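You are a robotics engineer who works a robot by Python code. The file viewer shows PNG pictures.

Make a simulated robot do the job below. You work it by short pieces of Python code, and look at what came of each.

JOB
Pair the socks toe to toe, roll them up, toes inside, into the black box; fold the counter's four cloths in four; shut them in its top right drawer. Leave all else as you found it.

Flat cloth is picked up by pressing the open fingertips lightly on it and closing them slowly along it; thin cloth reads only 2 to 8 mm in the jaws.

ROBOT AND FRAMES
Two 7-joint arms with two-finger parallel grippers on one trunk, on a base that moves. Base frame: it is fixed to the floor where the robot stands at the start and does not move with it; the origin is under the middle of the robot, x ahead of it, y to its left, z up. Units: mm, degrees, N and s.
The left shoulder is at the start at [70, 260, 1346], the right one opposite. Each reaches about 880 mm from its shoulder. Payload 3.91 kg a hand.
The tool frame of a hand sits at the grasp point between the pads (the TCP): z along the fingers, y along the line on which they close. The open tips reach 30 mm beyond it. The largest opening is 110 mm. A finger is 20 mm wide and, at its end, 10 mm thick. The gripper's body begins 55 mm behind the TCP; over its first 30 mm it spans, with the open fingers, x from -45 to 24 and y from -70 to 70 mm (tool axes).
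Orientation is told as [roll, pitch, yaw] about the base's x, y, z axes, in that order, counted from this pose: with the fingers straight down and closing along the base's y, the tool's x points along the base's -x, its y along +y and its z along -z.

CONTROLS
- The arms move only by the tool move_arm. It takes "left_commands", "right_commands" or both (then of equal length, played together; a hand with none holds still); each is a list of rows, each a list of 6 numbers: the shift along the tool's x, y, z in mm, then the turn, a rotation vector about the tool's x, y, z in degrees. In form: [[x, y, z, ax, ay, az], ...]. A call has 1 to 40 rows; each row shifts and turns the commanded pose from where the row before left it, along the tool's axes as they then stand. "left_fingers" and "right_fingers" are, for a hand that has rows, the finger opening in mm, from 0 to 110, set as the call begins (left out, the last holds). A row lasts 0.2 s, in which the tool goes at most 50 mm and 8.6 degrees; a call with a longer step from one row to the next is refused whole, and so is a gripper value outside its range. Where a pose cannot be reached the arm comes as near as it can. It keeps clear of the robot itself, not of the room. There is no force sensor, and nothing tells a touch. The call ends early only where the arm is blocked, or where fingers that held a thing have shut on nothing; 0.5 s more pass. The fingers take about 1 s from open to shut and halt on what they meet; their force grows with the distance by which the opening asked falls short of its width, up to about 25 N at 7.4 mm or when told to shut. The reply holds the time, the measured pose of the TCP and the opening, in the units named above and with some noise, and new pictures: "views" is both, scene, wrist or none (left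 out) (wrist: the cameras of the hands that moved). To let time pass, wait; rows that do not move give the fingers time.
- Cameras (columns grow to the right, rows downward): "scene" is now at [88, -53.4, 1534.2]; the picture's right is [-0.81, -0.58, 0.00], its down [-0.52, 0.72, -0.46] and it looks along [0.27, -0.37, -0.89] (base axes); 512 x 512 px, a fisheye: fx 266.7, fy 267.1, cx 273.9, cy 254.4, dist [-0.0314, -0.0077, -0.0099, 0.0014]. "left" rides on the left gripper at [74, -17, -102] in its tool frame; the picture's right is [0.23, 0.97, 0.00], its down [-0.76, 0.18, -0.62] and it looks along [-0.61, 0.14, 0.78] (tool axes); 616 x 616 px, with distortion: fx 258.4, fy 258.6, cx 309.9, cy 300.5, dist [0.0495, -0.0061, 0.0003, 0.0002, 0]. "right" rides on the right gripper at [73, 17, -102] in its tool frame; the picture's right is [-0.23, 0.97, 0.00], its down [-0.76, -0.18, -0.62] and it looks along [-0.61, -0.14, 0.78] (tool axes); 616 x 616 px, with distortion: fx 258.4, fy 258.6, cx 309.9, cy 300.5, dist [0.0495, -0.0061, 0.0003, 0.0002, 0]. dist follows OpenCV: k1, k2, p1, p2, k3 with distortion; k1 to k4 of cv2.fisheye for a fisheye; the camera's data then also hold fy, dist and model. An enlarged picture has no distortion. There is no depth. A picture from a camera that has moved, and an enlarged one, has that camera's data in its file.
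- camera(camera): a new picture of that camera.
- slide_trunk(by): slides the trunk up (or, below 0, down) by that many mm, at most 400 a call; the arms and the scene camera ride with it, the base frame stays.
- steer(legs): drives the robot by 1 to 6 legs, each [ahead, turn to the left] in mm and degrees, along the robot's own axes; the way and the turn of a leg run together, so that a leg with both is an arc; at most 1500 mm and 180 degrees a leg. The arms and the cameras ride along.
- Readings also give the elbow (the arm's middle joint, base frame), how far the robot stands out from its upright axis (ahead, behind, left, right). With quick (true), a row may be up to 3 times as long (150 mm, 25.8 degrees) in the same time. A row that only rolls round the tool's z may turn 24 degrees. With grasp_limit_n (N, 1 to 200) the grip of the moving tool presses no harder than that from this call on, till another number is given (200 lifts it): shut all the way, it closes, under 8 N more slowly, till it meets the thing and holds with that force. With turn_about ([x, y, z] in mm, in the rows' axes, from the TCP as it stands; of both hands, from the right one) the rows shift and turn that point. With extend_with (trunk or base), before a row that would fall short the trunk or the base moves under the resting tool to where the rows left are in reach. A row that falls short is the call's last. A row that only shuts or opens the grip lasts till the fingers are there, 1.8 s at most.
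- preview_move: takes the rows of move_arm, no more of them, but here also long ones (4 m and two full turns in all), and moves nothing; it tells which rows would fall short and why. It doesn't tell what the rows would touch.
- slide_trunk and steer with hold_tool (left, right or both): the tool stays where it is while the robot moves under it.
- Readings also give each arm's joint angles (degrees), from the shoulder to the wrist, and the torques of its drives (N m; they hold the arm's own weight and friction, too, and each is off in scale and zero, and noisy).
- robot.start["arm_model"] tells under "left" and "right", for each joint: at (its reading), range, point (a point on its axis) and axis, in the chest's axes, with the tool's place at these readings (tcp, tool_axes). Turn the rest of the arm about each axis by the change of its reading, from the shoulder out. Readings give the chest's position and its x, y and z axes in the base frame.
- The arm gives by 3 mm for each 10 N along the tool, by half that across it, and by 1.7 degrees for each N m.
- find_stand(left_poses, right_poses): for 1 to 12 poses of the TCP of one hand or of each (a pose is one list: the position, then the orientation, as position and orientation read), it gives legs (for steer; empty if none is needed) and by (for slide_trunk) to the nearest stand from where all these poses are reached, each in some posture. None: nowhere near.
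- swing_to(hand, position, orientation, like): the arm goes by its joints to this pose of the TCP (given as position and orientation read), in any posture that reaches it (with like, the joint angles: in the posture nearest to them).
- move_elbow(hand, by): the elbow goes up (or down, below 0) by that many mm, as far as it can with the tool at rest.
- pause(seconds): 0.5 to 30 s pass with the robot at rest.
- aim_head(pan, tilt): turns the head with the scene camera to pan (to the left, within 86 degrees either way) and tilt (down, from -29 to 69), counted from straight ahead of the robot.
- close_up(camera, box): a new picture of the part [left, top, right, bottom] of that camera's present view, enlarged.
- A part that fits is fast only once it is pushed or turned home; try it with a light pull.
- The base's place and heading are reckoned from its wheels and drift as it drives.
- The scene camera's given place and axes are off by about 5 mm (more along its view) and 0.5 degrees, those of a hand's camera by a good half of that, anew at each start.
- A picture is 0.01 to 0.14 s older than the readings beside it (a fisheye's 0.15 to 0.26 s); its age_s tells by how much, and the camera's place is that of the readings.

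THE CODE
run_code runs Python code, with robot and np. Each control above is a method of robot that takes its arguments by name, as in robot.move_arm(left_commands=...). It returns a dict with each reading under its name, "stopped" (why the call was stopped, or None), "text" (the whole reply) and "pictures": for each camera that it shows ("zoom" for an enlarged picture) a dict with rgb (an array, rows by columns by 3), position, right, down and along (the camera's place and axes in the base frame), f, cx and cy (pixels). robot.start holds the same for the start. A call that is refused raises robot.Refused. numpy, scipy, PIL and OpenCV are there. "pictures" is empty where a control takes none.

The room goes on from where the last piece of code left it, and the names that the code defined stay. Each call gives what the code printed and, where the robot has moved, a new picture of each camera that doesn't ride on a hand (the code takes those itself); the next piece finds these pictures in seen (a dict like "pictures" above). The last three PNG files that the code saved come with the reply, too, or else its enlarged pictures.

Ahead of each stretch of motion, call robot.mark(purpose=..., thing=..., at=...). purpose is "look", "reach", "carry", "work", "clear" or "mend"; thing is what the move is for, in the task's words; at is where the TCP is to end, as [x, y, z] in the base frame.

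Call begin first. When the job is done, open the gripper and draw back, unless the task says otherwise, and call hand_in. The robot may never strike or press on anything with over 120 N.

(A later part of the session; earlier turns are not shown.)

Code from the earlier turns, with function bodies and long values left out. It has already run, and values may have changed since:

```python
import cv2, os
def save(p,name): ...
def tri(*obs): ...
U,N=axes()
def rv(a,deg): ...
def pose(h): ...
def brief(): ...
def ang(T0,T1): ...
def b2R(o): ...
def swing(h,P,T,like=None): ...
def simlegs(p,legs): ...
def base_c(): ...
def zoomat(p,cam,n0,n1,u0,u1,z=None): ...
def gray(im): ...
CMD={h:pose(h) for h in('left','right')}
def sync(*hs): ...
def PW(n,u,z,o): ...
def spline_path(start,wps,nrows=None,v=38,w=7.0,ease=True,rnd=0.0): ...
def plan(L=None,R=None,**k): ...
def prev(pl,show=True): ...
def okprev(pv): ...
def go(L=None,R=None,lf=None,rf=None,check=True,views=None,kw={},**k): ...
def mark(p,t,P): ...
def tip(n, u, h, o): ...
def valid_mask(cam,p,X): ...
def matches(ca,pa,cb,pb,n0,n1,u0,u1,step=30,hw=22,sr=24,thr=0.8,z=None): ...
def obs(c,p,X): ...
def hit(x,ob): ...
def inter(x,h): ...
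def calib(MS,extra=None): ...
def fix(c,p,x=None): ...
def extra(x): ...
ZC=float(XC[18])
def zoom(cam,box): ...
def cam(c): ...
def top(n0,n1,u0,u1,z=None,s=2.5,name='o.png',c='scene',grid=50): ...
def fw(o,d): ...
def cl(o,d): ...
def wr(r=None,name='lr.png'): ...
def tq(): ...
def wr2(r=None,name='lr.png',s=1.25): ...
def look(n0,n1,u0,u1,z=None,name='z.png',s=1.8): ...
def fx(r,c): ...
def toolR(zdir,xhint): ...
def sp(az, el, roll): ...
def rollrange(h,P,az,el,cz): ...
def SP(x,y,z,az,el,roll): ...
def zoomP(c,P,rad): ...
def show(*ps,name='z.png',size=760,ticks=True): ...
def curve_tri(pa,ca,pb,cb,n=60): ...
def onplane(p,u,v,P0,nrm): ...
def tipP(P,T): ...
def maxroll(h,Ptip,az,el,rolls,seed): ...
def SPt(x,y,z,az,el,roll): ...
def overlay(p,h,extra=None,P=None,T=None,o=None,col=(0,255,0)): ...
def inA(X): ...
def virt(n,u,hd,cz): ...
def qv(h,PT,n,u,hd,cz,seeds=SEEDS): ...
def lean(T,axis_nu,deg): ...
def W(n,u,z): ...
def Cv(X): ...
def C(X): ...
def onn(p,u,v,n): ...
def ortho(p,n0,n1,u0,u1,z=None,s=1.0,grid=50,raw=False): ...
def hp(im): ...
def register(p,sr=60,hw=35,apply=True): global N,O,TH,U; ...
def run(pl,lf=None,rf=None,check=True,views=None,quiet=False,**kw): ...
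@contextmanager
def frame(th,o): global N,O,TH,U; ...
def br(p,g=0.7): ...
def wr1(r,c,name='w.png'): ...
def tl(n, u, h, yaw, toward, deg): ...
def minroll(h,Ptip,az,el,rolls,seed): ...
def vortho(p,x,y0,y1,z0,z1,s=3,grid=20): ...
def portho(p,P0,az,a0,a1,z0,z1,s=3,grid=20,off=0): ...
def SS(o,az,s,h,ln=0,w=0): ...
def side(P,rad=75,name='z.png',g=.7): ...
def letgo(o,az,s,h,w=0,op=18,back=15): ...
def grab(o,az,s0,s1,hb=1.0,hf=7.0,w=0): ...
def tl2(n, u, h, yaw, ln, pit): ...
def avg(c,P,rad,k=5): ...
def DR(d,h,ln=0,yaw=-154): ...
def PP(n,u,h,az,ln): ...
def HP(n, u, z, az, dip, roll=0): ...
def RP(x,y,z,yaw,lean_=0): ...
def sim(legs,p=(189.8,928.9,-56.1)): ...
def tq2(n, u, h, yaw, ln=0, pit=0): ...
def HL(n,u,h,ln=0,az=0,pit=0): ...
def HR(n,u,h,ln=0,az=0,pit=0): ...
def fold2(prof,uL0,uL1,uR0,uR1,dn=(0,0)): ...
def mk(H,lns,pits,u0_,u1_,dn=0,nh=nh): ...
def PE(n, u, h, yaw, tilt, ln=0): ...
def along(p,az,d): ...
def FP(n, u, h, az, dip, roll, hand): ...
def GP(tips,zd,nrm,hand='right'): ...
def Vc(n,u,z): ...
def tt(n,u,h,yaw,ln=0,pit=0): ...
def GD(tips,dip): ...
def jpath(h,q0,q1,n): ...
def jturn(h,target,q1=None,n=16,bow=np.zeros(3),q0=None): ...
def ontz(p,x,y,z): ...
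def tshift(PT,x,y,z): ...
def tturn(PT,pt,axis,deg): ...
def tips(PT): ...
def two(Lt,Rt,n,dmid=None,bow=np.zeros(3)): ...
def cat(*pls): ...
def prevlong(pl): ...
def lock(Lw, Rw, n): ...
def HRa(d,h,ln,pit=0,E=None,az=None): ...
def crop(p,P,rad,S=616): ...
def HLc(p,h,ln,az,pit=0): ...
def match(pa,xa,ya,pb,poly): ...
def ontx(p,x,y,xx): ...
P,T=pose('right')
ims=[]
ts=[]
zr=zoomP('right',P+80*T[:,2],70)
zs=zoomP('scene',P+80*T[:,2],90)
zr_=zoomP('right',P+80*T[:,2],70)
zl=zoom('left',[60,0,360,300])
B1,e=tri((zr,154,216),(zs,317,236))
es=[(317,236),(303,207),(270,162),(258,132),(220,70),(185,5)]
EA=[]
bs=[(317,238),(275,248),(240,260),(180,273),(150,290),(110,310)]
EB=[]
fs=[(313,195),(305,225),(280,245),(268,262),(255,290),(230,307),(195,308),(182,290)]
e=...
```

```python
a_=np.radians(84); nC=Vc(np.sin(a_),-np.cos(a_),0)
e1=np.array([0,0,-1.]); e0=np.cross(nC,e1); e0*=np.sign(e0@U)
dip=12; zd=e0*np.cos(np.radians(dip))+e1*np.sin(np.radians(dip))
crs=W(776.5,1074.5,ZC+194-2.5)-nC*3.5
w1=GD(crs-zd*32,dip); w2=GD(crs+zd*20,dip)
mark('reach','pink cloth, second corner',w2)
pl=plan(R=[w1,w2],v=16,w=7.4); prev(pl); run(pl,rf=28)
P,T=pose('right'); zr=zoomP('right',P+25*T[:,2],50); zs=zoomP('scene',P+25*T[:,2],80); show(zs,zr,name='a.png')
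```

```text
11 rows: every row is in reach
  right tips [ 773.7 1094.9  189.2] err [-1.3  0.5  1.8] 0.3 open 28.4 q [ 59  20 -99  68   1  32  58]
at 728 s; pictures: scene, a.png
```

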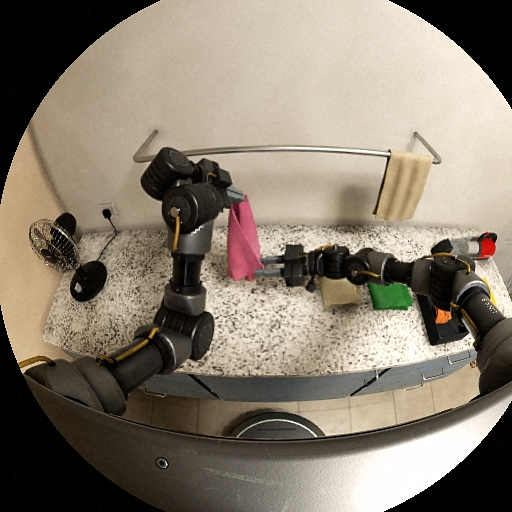

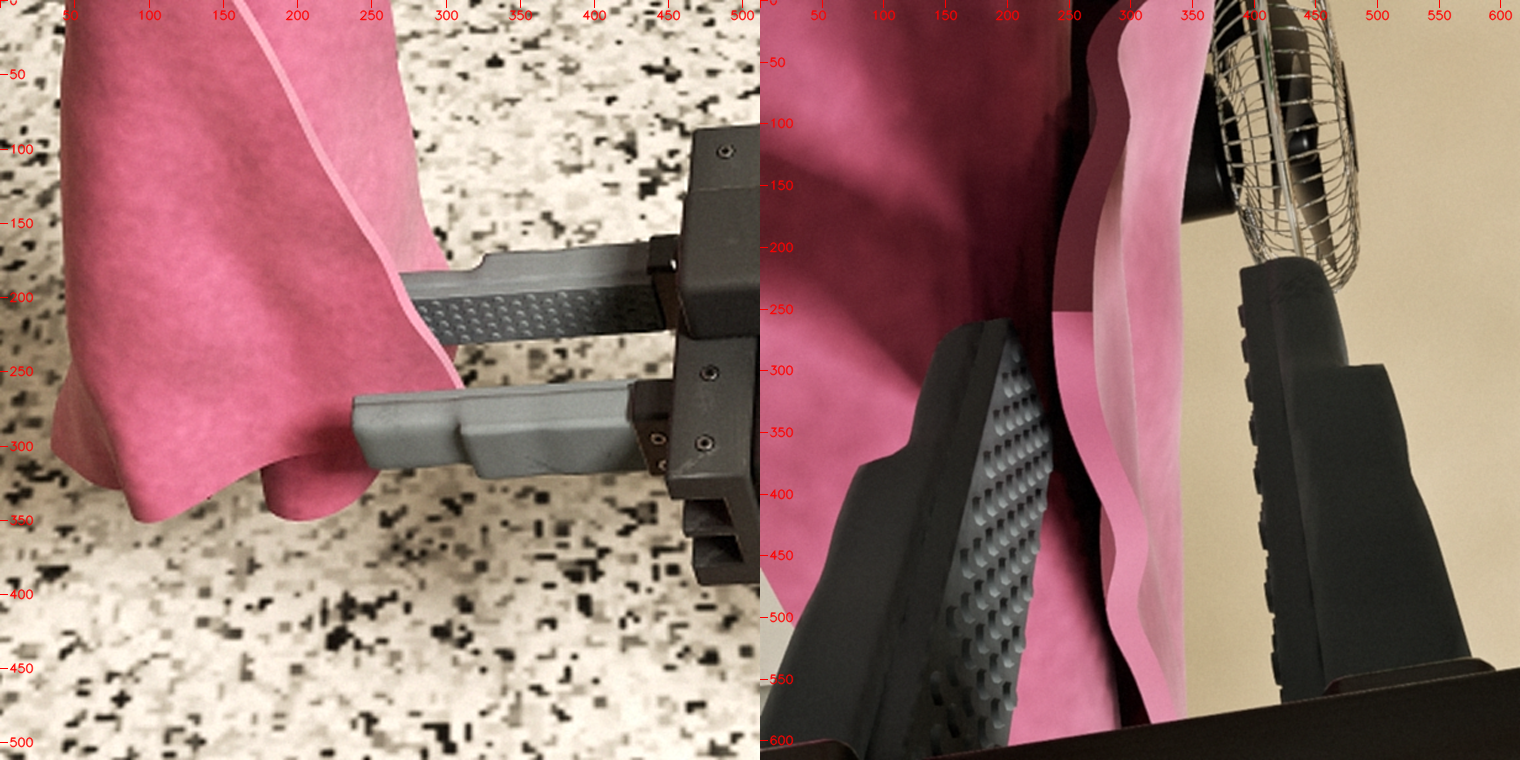

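```python
go(R=tshift(CMD['right'],0,-1,1.5),nrows=4,rf=0,kw=dict(grasp_limit_n=20))
P,T=pose('right'); zr=zoomP('right',P+25*T[:,2],50); zs=zoomP('scene',P+25*T[:,2],80); show(zs,zr,name='a.png'); brief()
print(np.linalg.norm(tips(pose('left'))-tips(pose('right'))))
```

```text
right tips [ 775.1 1095.   189.2] err [-1.1 -0.7  2.1] 0.2 open 3.2 q [ 59  20 -98  67   1  32  58]
t 729.9 stop None base [ 194.2 1039.7] -0.1 chest z 1420.9 out [640.0, 280.0, 330.0, 440.0]
left nuz [ 806.  1134.  1254.6] rpy [ 31.9 -36.  -89.8] open 2.8 q [  39.9  -11.3  -12.2  108.9   49.1 -114.5 -101.6] elb [ 526.3 1218.7 1156. ]
right nuz [ 772.1 1065.8 1036.1] rpy [ -0.4 -78.1  84.6] open 3.2 q [ 58.9  20.  -98.5  67.3   1.1  31.9  58. ] elb [ 572.9  677.7 1228. ]
210.76936609825722
at 730 s; pictures: scene, a.png
```

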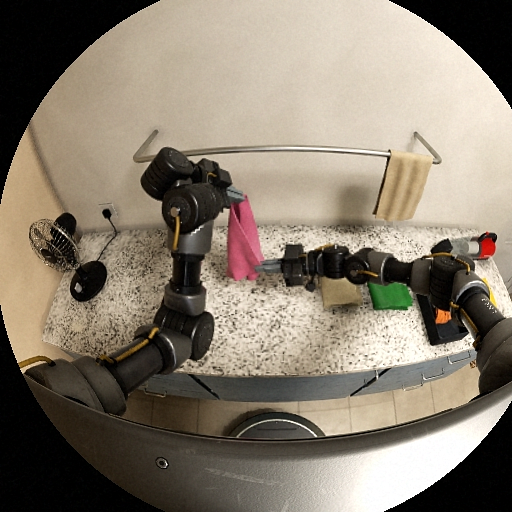

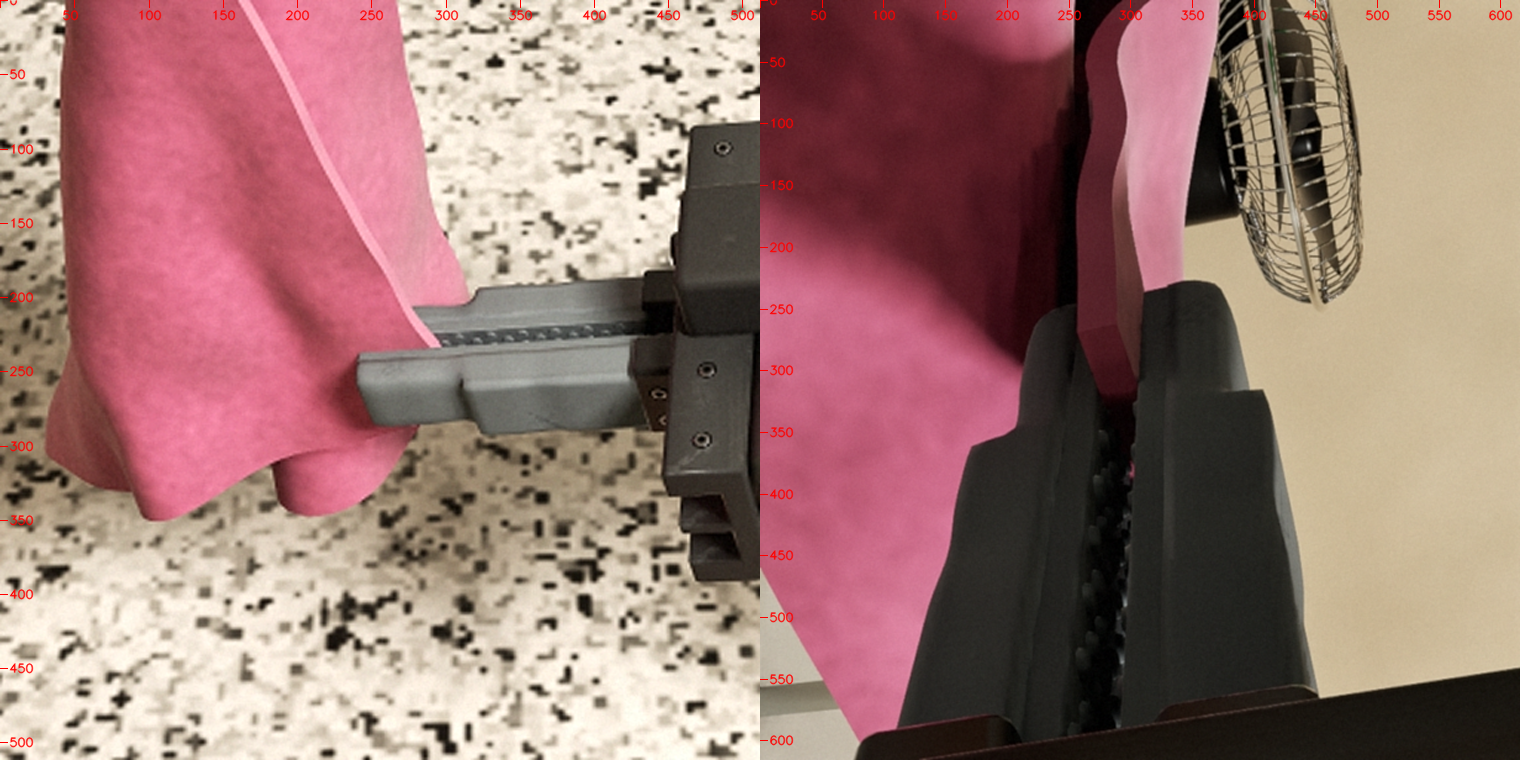

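```python
def HLi(n,u,h,ln,az=0,pit=0):
    P,T=HL(n,u,h,ln,az,pit); return (P,T@np.diag([-1,-1,1.]))
def two_roll(Lt,Rt,n,dmid,bow,roll,lean_bow=0):
    # Lt given with the camera outward; the roll about the fingers is added on the way
    pl=two(Lt,Rt,n,dmid,bow); k=np.linspace(0,1,n+1)[1:]; k=k-0.25*np.sin(2*np.pi*k)/(2*np.pi); out=[]
    for (P,T),a in zip(pl['left'],k):
        t=P+30*T[:,2]; T2=rv(U,-lean_bow*np.sin(np.pi*a))@T@rv([0,0,1],roll*a); out.append(tipP(t,T2))
    pl['left']=out; return pl
print(Cv((rv(U,-10)@np.array([0,0,-1.]))*100), Cv((HL(800,1100,300,0)[1]@rv([0,0,1],-90))[:,0]*100))
for n0,lnL,lb,bow in [(700,32,0,50),(700,34,12,50),(720,34,15,50),(740,34,15,40)]:
    Lt=HL(n0,1153,290,lnL,0,16); Rt=HR(n0,948,290,20,0,12)
    pl=two_roll(Lt,Rt,28,14,Vc(bow,0,0),-180,lb); print(n0,lnL,lb,max(ang(a[1],b[1]) for a,b in zip(pl['left'],pl['left'][1:])))
    seq=[(n0+5,225,22),(n0+60,195,22),(n0+130,140,22),(n0+185,100,24),(n0+130,100,28),(n0+70,50,40),(n0+40,14,46)]
    p2={'left':[HLi(n,1155,h,max(l,lnL),0,14) for n,h,l in seq],'right':[HR(n,947,h,l,0,12) for n,h,l in seq]}
    prevlong(cat(pl,p2))
```

```text
[ 17.4   0.  -98.5] [-100.    0.    0.]
700 32 0 7.586182848608256
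False left hand would fall short: row 9, 10, 11, 12, 13, 14, 15, 16, 17, 18, 19, 20, 21, 22, 23, 24, 25, 26, 27, 28, 29, 30, 31, 32, 33, 34, 35 (row 9: the arm would meet the robot's body; short by 5.0 mm and 9.0 degrees; another postur
700 34 12 7.628496663416682
False left hand would fall short: row 12, 13, 14, 15, 16, 17, 18, 19, 20, 21, 22, 23, 24, 25, 26, 27, 28, 29, 30, 31, 32, 33, 34, 35 (row 12: the arm would meet the robot's body; short by 3.0 mm and 3.0 degrees; another posture of the a
720 34 15 7.663348696662447
False left hand would fall short: row 31 (row 31: the arm would meet the robot's body; short by 78.0 mm and 0.0 degrees; another posture of the arm reaches the last pose; with extend_with the robot looks for a place from which the rows 
740 34 15 7.663348696662447
False left hand would fall short: row 31, 32, 33, 34, 35 (row 31: the arm would meet the robot's body; short by 88.0 mm and 0.0 degrees; another posture of the arm reaches the last pose; with extend_with the robot looks for a place from
at 730 s; pictures: scene
```

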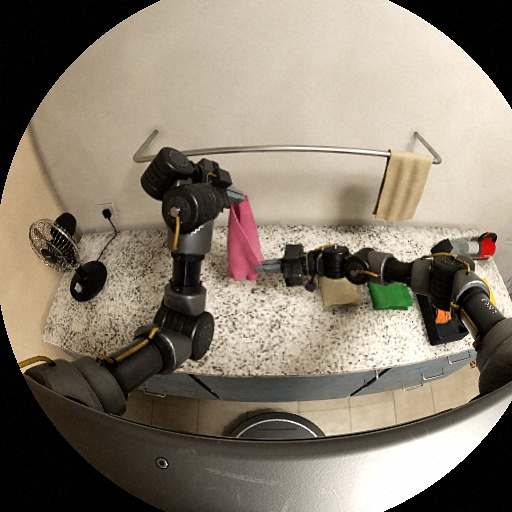

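```python
def after(pl,f):
    sv=dict(CMD)
    try:
        for h in pl: CMD[h]=pl[h][-1]
        return f()
    finally: CMD.update(sv)
for n0,lnL,lb,bow,pL in [(710,34,15,55,16),(720,34,15,50,16),(720,38,12,50,16),(720,38,12,50,5),(700,40,12,60,10)]:
    Lt=HL(n0,1153,290,lnL,0,pL); Rt=HR(n0,948,290,20,0,12)
    pl=two_roll(Lt,Rt,26,14,Vc(bow,0,0),-180,lb)
    seq=[(n0+5,225,22),(n0+60,195,22),(n0+130,140,22),(n0+185,100,24),(n0+130,100,28),(n0+70,50,40),(n0+40,14,46)]
    p2=after(pl,lambda:lock([HLi(n,1155,h,max(l,lnL),0,pL) for n,h,l in seq],[HR(n,947,h,l,0,12) for n,h,l in seq],14))
    print(n0,lnL,lb,pL); prevlong(cat(pl,p2))
```

```text
710 34 15 16
False left hand would fall short: row 31, 32, 33, 34, 37 (row 31: the arm would meet the robot's body; short by 19.0 mm and 0.0 degrees; another posture of the arm reaches the last pose; with extend_with the robot looks for a place from
720 34 15 16
False left hand would fall short: row 31, 32, 33, 34 (row 31: the arm would meet the robot's body; short by 25.0 mm and 0.0 degrees; another posture of the arm reaches the last pose; with extend_with the robot looks for a place from whi
720 38 12 16
False left hand would fall short: row 31 (row 31: the arm would meet the robot's body; short by 38.0 mm and 0.0 degrees; another posture of the arm reaches the last pose; with extend_with the robot looks for a place from which the rows 
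720 38 12 5
True 
700 40 12 10
False left hand would fall short: row 32 (row 32: the arm would meet the robot's body; short by 30.0 mm and 0.0 degrees; another posture of the arm reaches the last pose; with extend_with the robot looks for a place from which the rows
at 730 s; pictures: scene
```

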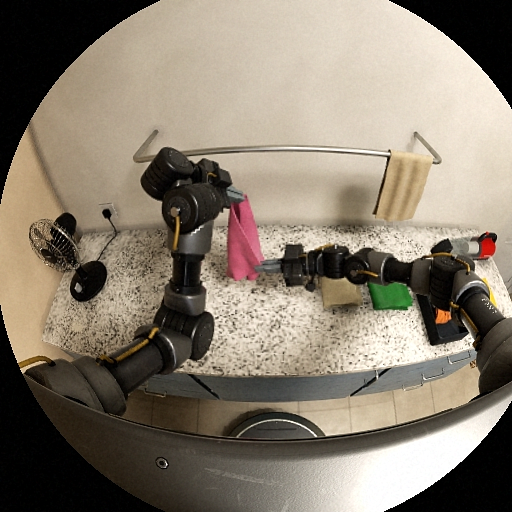

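```python
Lt=HL(715,1153,290,38,0,6); Rt=HR(715,950,290,20,0,12)
pl=two_roll(Lt,Rt,26,14,Vc(55,0,0),-180,12)
mark('work','pink cloth, spread it',Rt)
run(pl); robot.pause(seconds=1)
zs=avg('scene',W(720,1050,ZC+190),220,2); l=cam('left'); r=cam('right'); show(zs,name='a.png',size=900); show(l,r,name='b.png')
```

```text
left tips [ 715.  1153.5  291.5] err [0.  0.4 0.5] 0.3 open 2.8 q [  48   24  -76  128   53 -110  121]
  right tips [714.2 949.1 293.6] err [-0.7 -0.9  1.6] 0.3 open 3.2 q [ 105   20 -115  118  -56  -17   96]
at 739 s; pictures: scene, a.png, b.png
```

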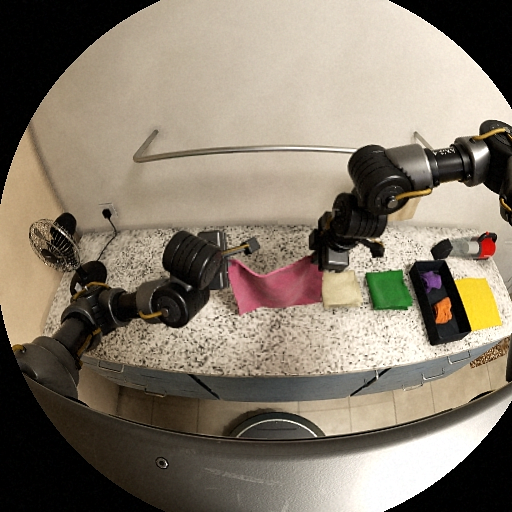

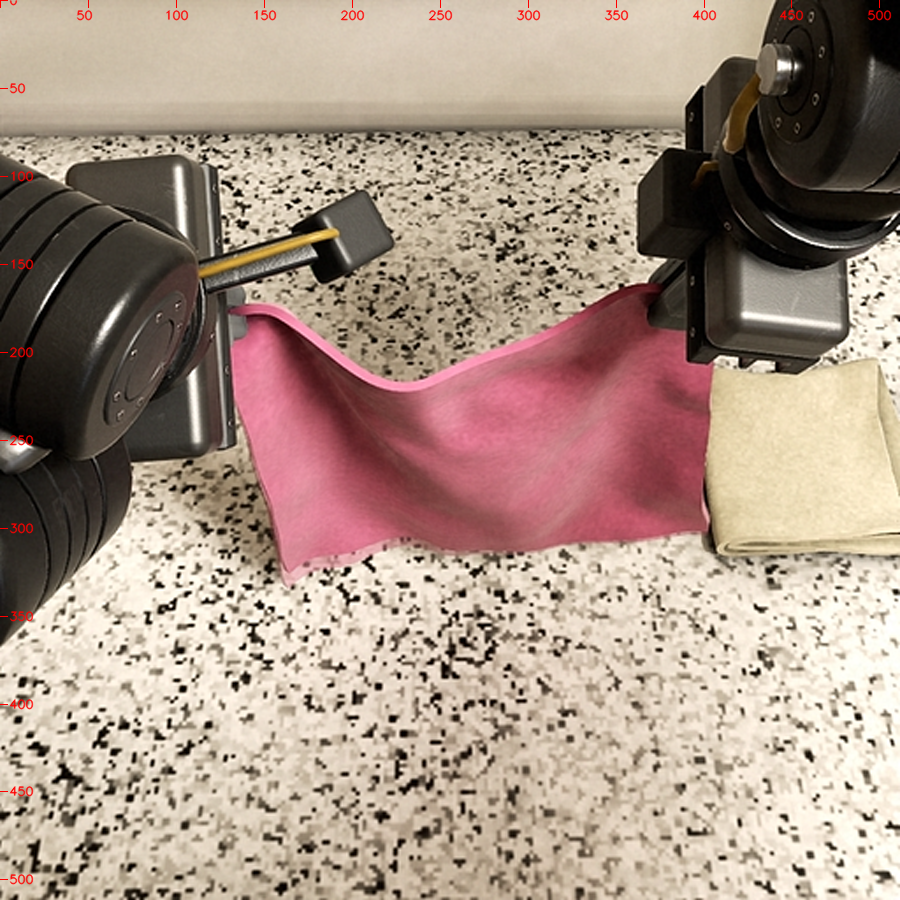

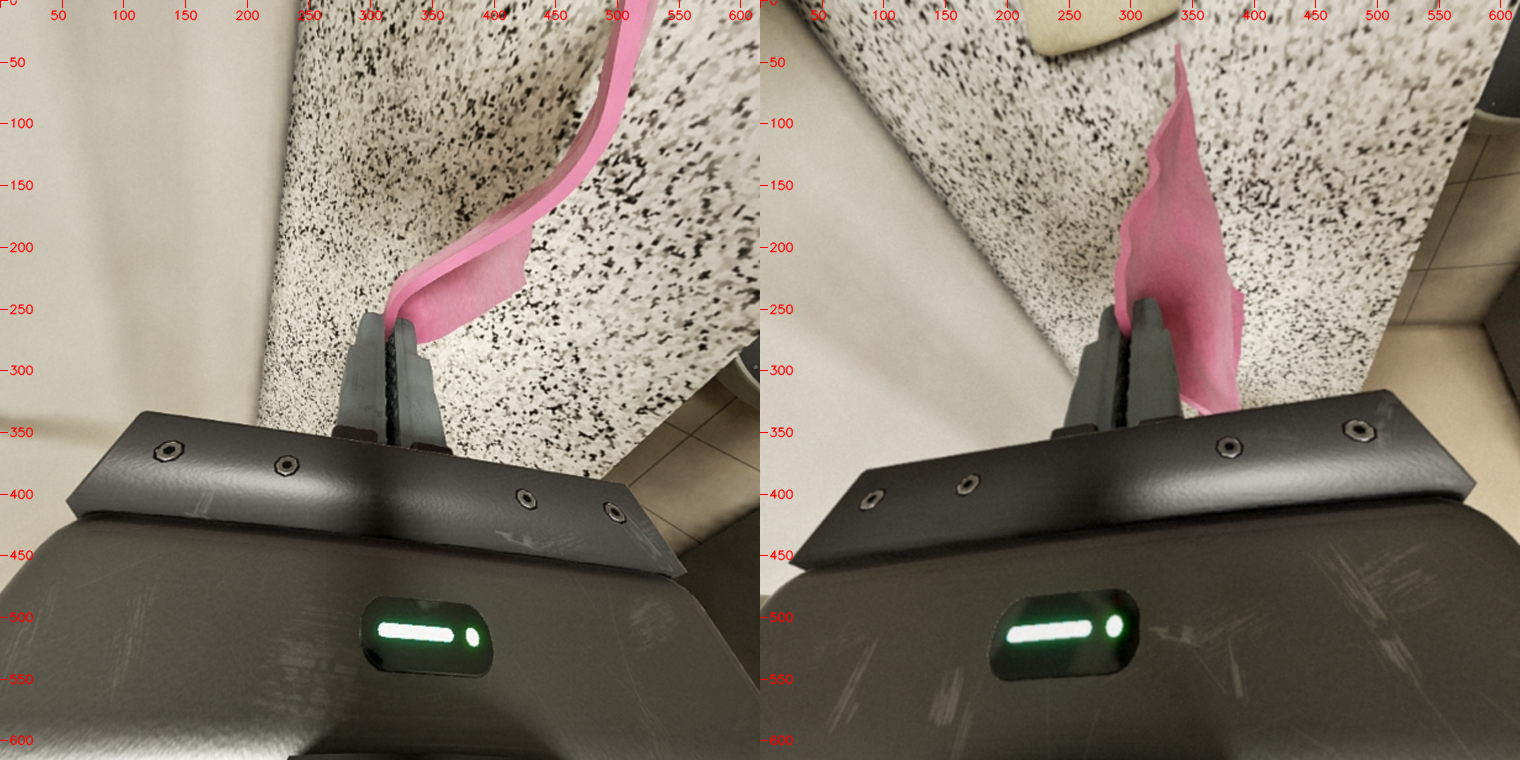

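```python
zs=avg('scene',W(720,1050,ZC+190),220,2); l=cam('left'); r=cam('right'); show(zs,name='a.png',size=900); show(l,r,name='b.png')
C_,e=tri((r,338,36),(zs,403,300)); print('C',C(C_)-[0,0,ZC],e)
D_,e=tri((l,424,230),(zs,164,331)); print('D',C(D_)-[0,0,ZC],e)
es=[(135,177),(155,178),(180,196),(205,214),(230,221),(260,213),(300,195),(340,173),(362,164),(375,165)]
pp=[tips(pose('left'))]
for x,y in [(325,235),(380,202),(440,168),(478,125),(497,70),(512,5)]:
    X2,e=match(l,x,y,zs,es); pp.append(X2); print(C(X2)-[0,0,ZC],e)
pp.append(tips(pose('right'))-17*pose('right')[1][:,2]); print(sum(np.linalg.norm(a-b) for a,b in zip(pp,pp[1:])),np.linalg.norm(pp[0]-pp[-1]))
```

```text
C [736.  895.7  54. ] [1.3, 1.3]
D [ 707.7 1149.9   43.9] [0.0, 0.0]
[ 710.1 1126.5  297.5] 0.1
[ 691.2 1102.7  294.5] 0.0
[ 673.5 1084.1  301.4] 0.1
[ 669.6 1070.3  300.1] 0.1
[ 672.3 1057.9  301.6] 0.1
[ 677.4 1045.   300.7] 0.1
230.62997169100547 208.59642310200329
at 739 s; pictures: a.png, b.png
```

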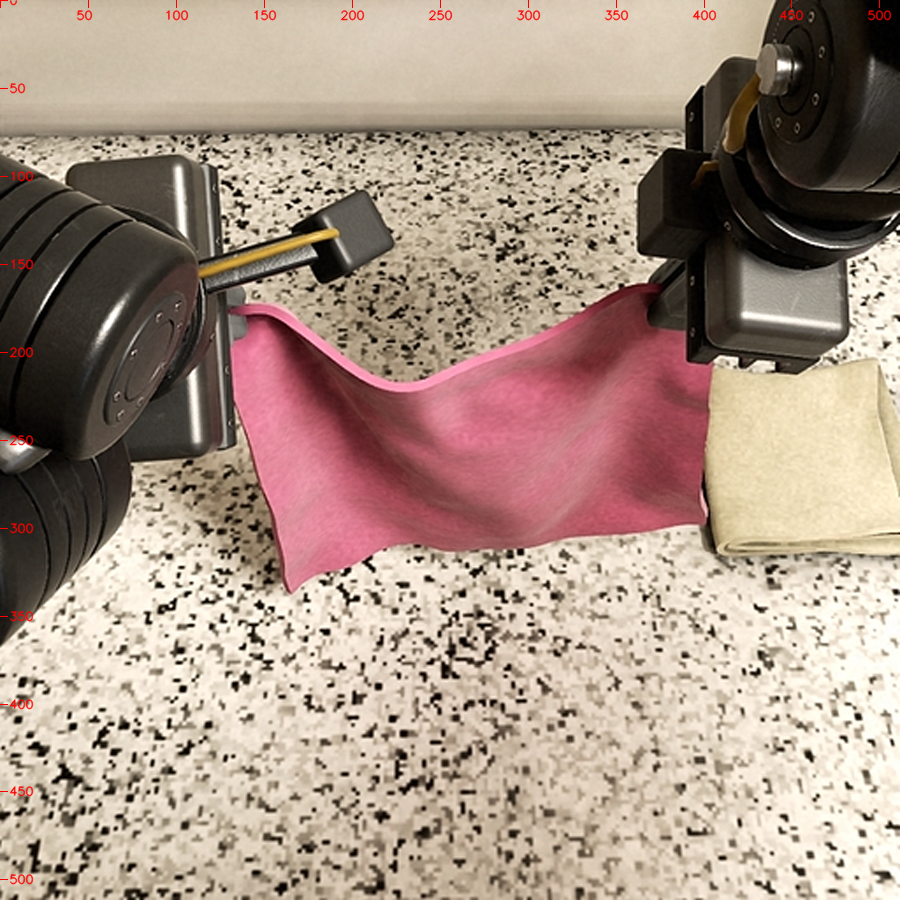

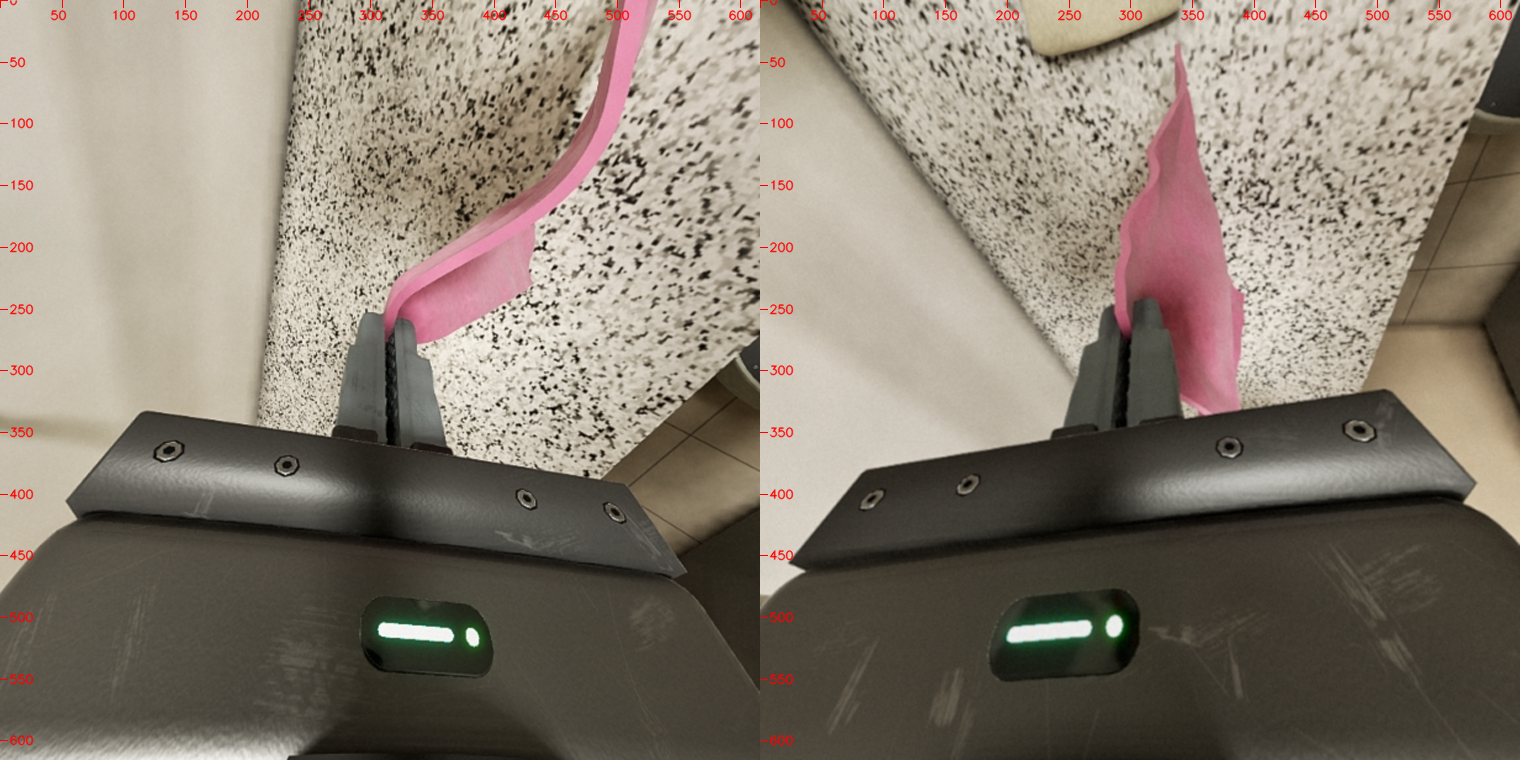

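```python
seq=[(716,258,0),(745,230,.15),(795,205,.4),(850,160,.7),(897,110,1)]
Lp=[HLi(n,1181,h,38-10*t,0,6+4*t) for n,h,t in seq]; Rp=[HR(n+2,961,h-8,20+4*t,0,10) for n,h,t in seq]
mark('work','pink cloth, lay it',Rp[-1])
pl=lock(Lp,Rp,16); prev(pl); run(pl)
zs=top(660,1000,870,1220,z=ZC+4,s=2.5); l=cam('left'); r=cam('right'); show(l,r,name='b.png')
```

```text
16 rows: every row is in reach
  left tips [ 896.2 1181.6  112.1] err [-0.9  0.5  0.3] 0.4 open 2.8 q [ 31  -8  -2  70  -2 -72  99]
  right tips [898.3 961.3 105.4] err [-0.7  0.1  1.6] 0.3 open 3.2 q [  79    4 -121   55  -36   -6   58]
at 744 s; pictures: scene, o.png, b.png
```

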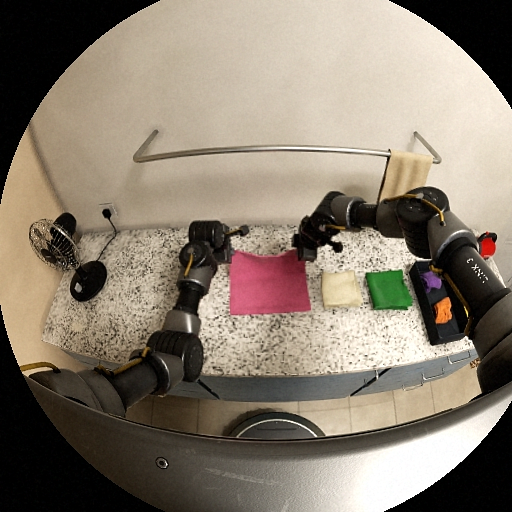

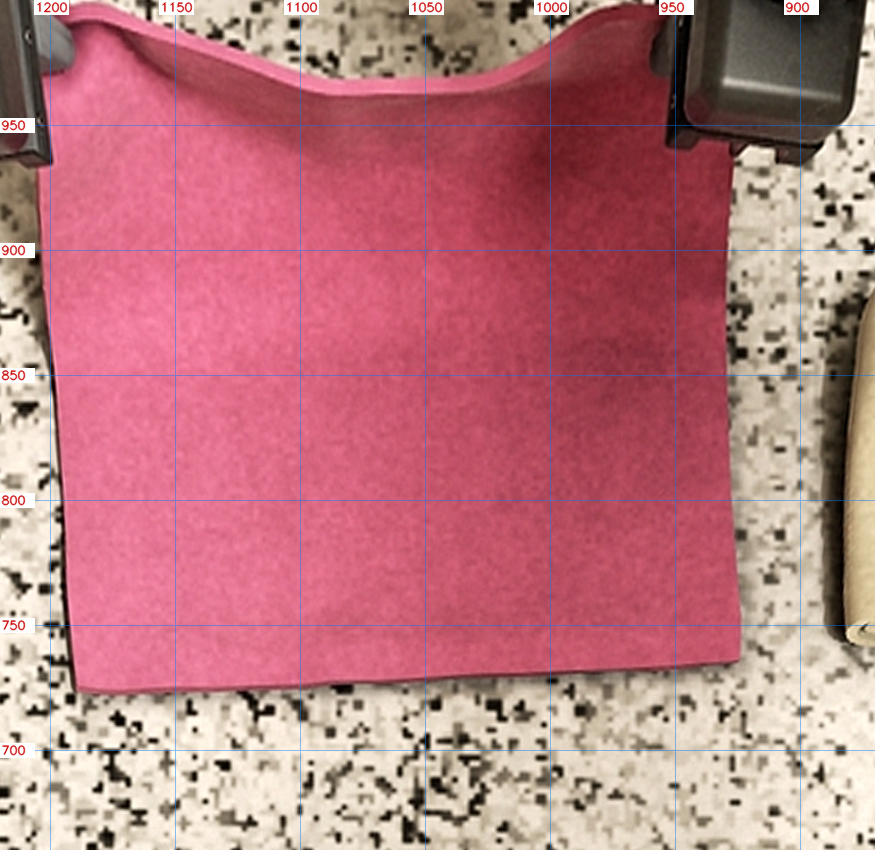

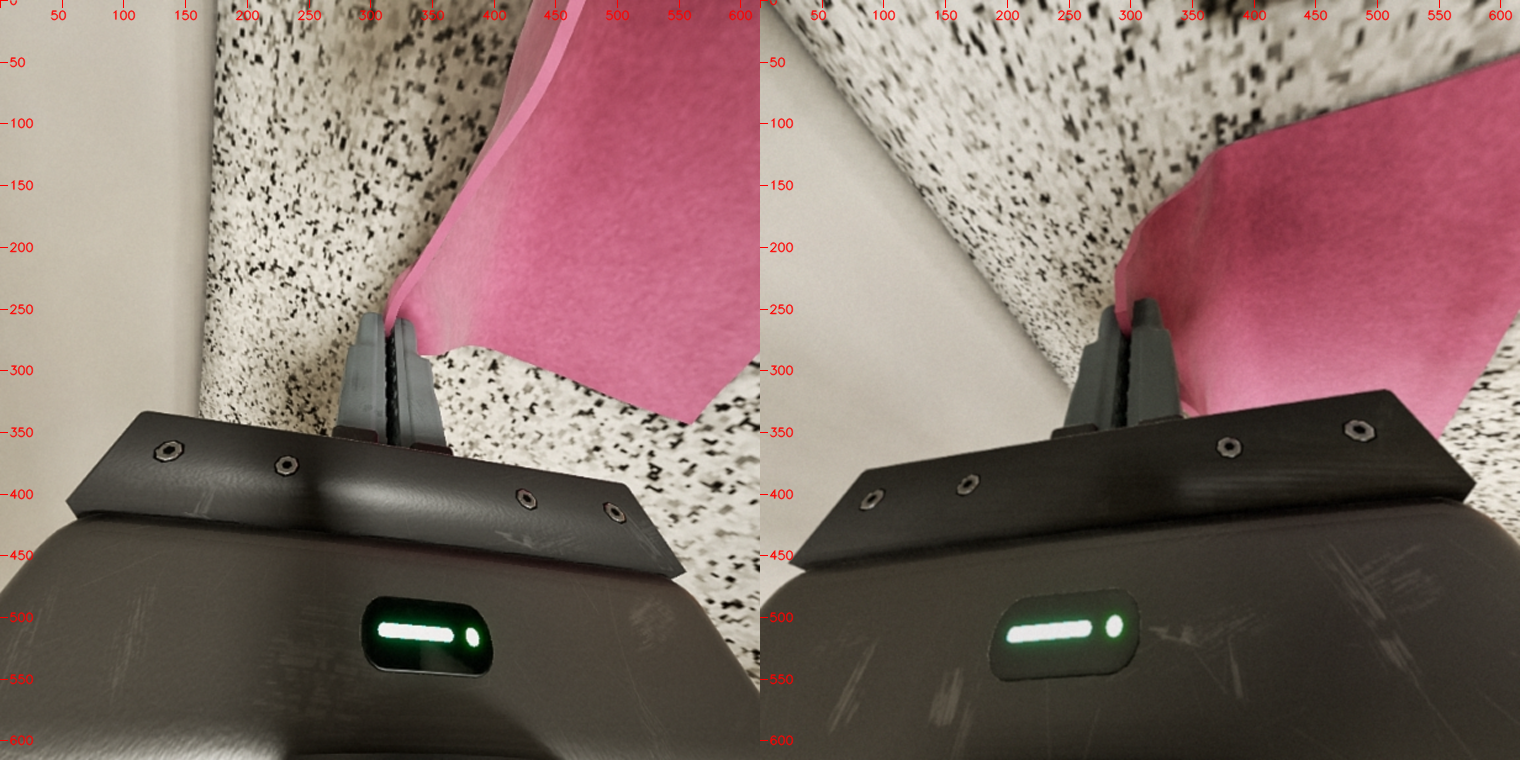

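```python
Lp=[HLi(850,1182,113,30,1,10),HLi(795,1179,82,38,2,10),HLi(752,1178,42,45,2,9),HLi(734,1177,19,48,2,8)]
Rp=[HR(860,955,105,28,1,10),HR(810,951,75,37,2,10),HR(771,949,38,45,2,10),HR(753,949,17,49,2,10)]
mark('work','pink cloth, first fold',Rp[-1])
pl=lock(Lp,Rp,13); prev(pl); run(pl)
zs=top(660,1000,870,1220,z=ZC+6,s=2.5); l=cam('left'); r=cam('right'); show(l,r,name='b.png')
```

```text
13 rows: every row is in reach
  left tips [ 733.3 1178.4   20.4] err [-0.7  1.3  0.1] 0.2 open 2.8 q [ -2   1 -24  92  19 -41 101]
  right tips [752.1 949.3  20.1] err [-0.8  0.2  1.4] 0.3 open 3.2 q [  61   16 -131   86   13  -59   34]
at 748 s; pictures: scene, o.png, b.png
```

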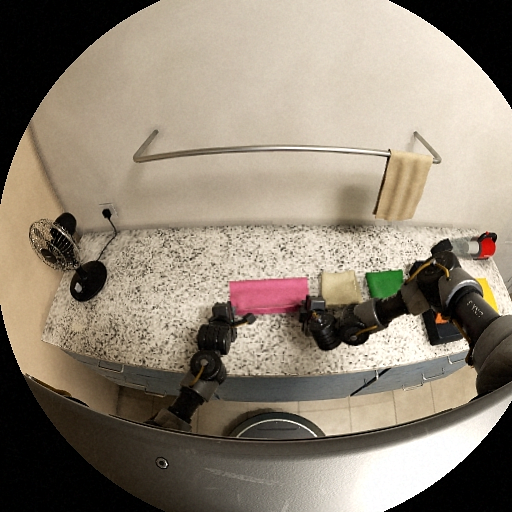

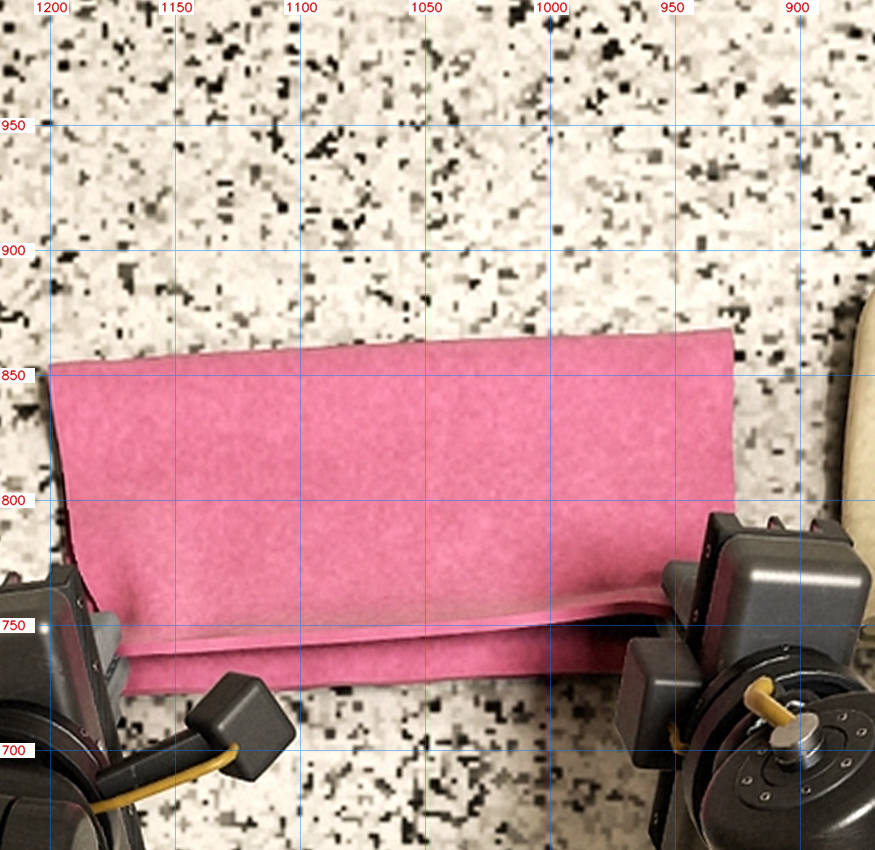

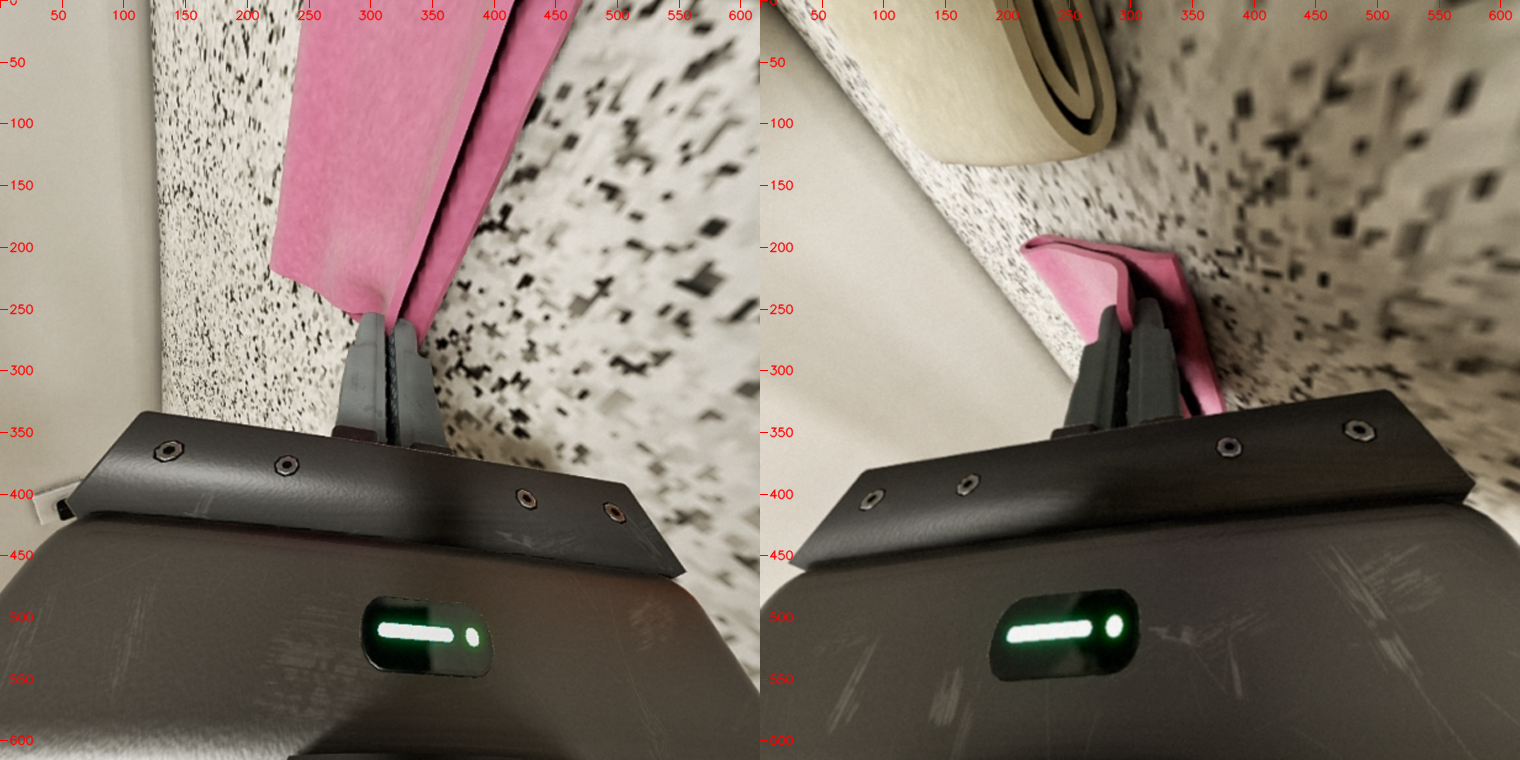

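```python
mark('clear','pink cloth',HR(720,930,110,30,20,12))
go(L=HLi(733,1177,22,48,2,8),R=HR(752,949,21,49,2,10),nrows=2,lf=16,rf=16)
Lb=tshift(CMD['left'],0,0,-22); Rb=tshift(CMD['right'],0,0,-32)
pl=lock([Lb,HLi(730,1230,90,42,0,8),HLi(760,1330,190,40,-10,8)],[Rb,HR(725,935,85,38,10,12),HR(745,930,190,22,30,8)],12); pv=prev(pl)
if okprev(pv): run(pl)
zs=top(660,1000,870,1220,z=ZC+8,s=2.5)
for cz in (1420,1360,1300):
    ps=[HR(795,1010,4,0,92),HR(715,920,4,0,90),HR(635,830,4,0,90),HR(635,995,2,-4,90),HR(635,880,84,16,90),HR(635,790,25,44,90)]
    Q,mg=qv('right',ps,194,1040,0,cz); print(cz,mg.round()); print(Q.round().astype(int))
```

```text
left tips [ 732.8 1177.6   23.9] err [-0.2  0.5  0.6] 0.2 open 15.6 q [ -2   1 -24  92  20 -42 101]
  right tips [751.3 948.9  24.3] err [-0.6 -0.3  1.6] 0.3 open 16.0 q [  60   17 -128   87   14  -59   29]
12 rows: left hand would fall short: row 11, 12 (row 11: joint 5, 7 at its end (1 is at the shoulder); short by 7.0 mm and 1.0 degrees; another posture of the arm reaches the last pose; with extend_with the robot looks for a place from which the rows are in reach)
1420 [10. 15. 17. 14. 21. 37.]
[[  51  -13  -28   16  -33  -64 -124]
 [  59   10  -90   60  -69  -23  -45]
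 [  56   29  -94   88  -67  -28  -36]
 [  16   -9  -19   75  -53  -99 -106]
 [  61   35  -90  102  -63  -18  -32]
 [  39   48  -73   78  -47   17  -74]]
1360 [13. 13. 14. 10. 19. 35.]
[[  55  -10  -32   25  -61  -66  -96]
 [  69   13  -99   73  -71  -15  -30]
 [  67   30 -101   99  -70  -23  -24]
 [  70    2 -107   82  -74  -18   -8]
 [  71   37  -94  110  -65  -14  -22]
 [  43   54  -72   90  -49   14  -66]]
1300 [ 9. 13. 12. 11. 18. 33.]
[[  75   -9  -97   36  -75   -4  -47]
 [  79   14 -105   83  -71   -9  -21]
 [  77   31 -106  108  -72  -17  -14]
 [  80    2 -111   92  -73  -10    1]
 [  81   37  -97  117  -66   -8  -14]
 [  48   58  -72   99  -51   14  -58]]
at 749 s; pictures: scene, o.png
```

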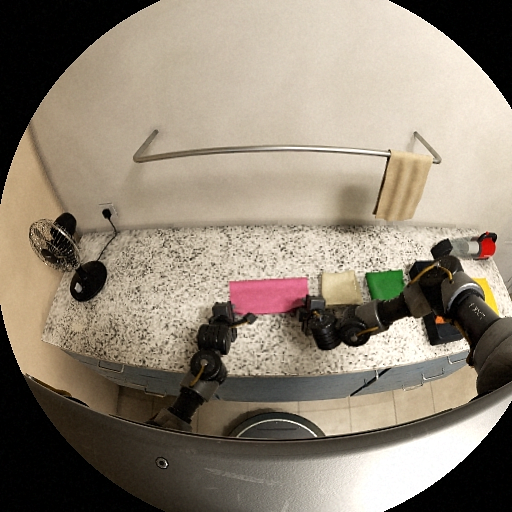

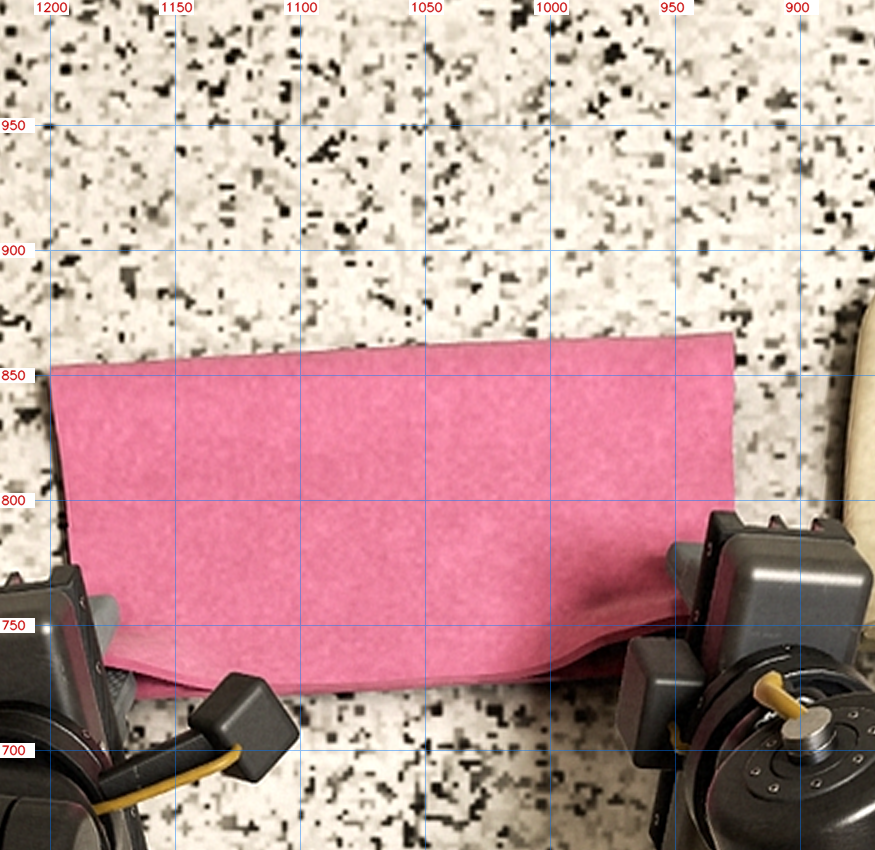

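```python
Lend=FP(740,1300,200,-20,42,180,'l')
pl=lock([Lb,HLi(722,1205,70,44,0,8),Lend],[Rb,HR(722,938,70,42,8,12),HR(770,950,110,16,60,5)],18); pv=prev(pl)
if okprev(pv): run(pl)
zs=top(660,1000,870,1220,z=ZC+8,s=2.5)
```

```text
18 rows: every row is in reach
Traceback (most recent call last):
  File "code293", line 3, in <module>
    if okprev(pv): run(pl)
                   ~~~^^^^
  File "code63", line 50, in run
    r=upd(robot.move_arm(**a,**kw))
          ~~~~~~~~~~~~~~^^^^^^^^^^
Refused: row 9 steps farther than a row can; nothing moved
at 749 s; pictures: scene
```

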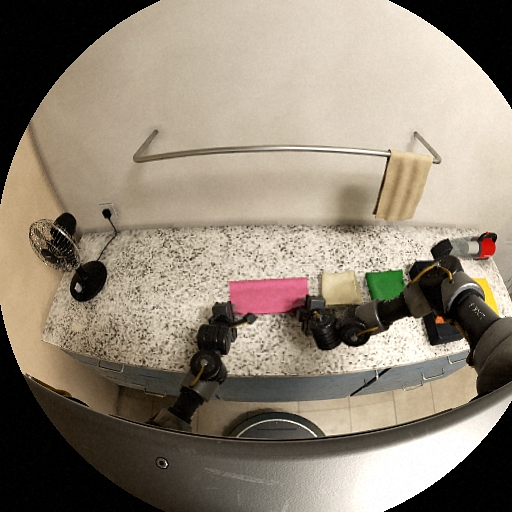

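```python
def lockn(Lw,Rw,nmin=2,vmax=45,wmax=8.3):
    for n in range(nmin,41):
        pl=lock(Lw,Rw,n); ok=True
        for h,p in pl.items():
            p=[CMD[h]]+p
            if max(np.linalg.norm(a[0]-b[0]) for a,b in zip(p,p[1:]))>vmax or max(ang(a[1],b[1]) for a,b in zip(p,p[1:]))>wmax: ok=False
        if ok: return pl
    raise RuntimeError('too long')
pl=lockn([Lb,HLi(722,1205,70,44,0,8),Lend],[Rb,HR(722,938,70,42,8,12),HR(770,950,110,16,60,5)]); pv=prev(pl)
if okprev(pv): run(pl)
zs=top(660,1000,870,1220,z=ZC+8,s=2.5)
```

```text
20 rows: every row is in reach
  left tips [ 739.9 1300.3  200.5] err [0.  0.2 0.7] 0.5 open 15.6 q [ 17  44 -26 120 -48 -49  78]
  right tips [769.7 949.6 113.6] err [-0.2 -0.5  2.8] 0.3 open 16.0 q [  84   15 -122   78  -40    5    6]
at 753 s; pictures: scene, o.png
```

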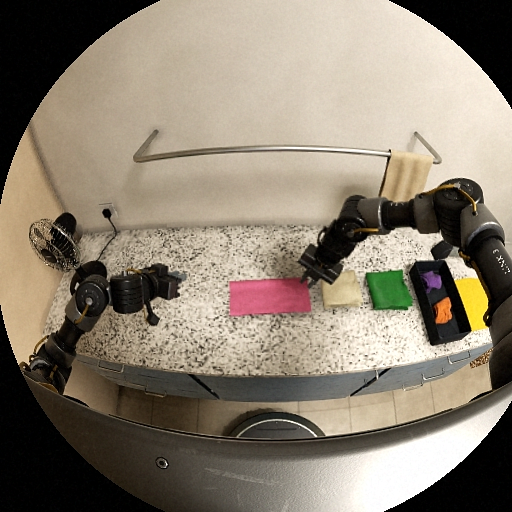

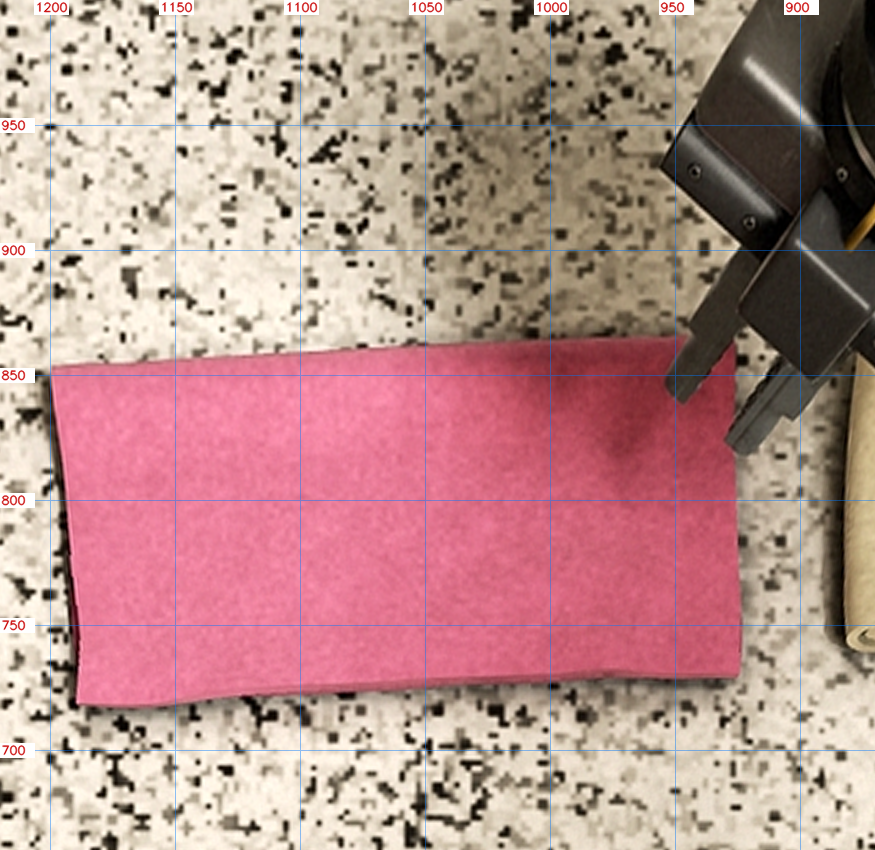

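```python
for n_,u_,pit in [(788,1010,0),(783,1000,0),(788,1010,-5),(780,995,-4)]:
    ap=[HR(n_-3,u_-10,40,3,88,pit),HR(n_,u_,4.2,0,92.5,pit)]; sl=[HR(n_-145,u_-18,4.2,0,91,pit),HR(n_-160,u_-185,4.2,0,90,pit)]
    fo=[HR(632,940,30,0,90),HR(632,992,1.5,-4.5,90),HR(632,974,1.5,-4.5,90),HR(632,880,84,16,90),HR(632,790,25,44,90)]
    pl=plan(R=ap+sl+fo,nrows=40,ease=False); print(n_,u_,pit); prev(pl)
```

```text
788 1010 0
40 rows: every row is in reach
783 1000 0
40 rows: every row is in reach
788 1010 -5
40 rows: every row is in reach
780 995 -4
40 rows: every row is in reach
at 753 s; pictures: scene
```

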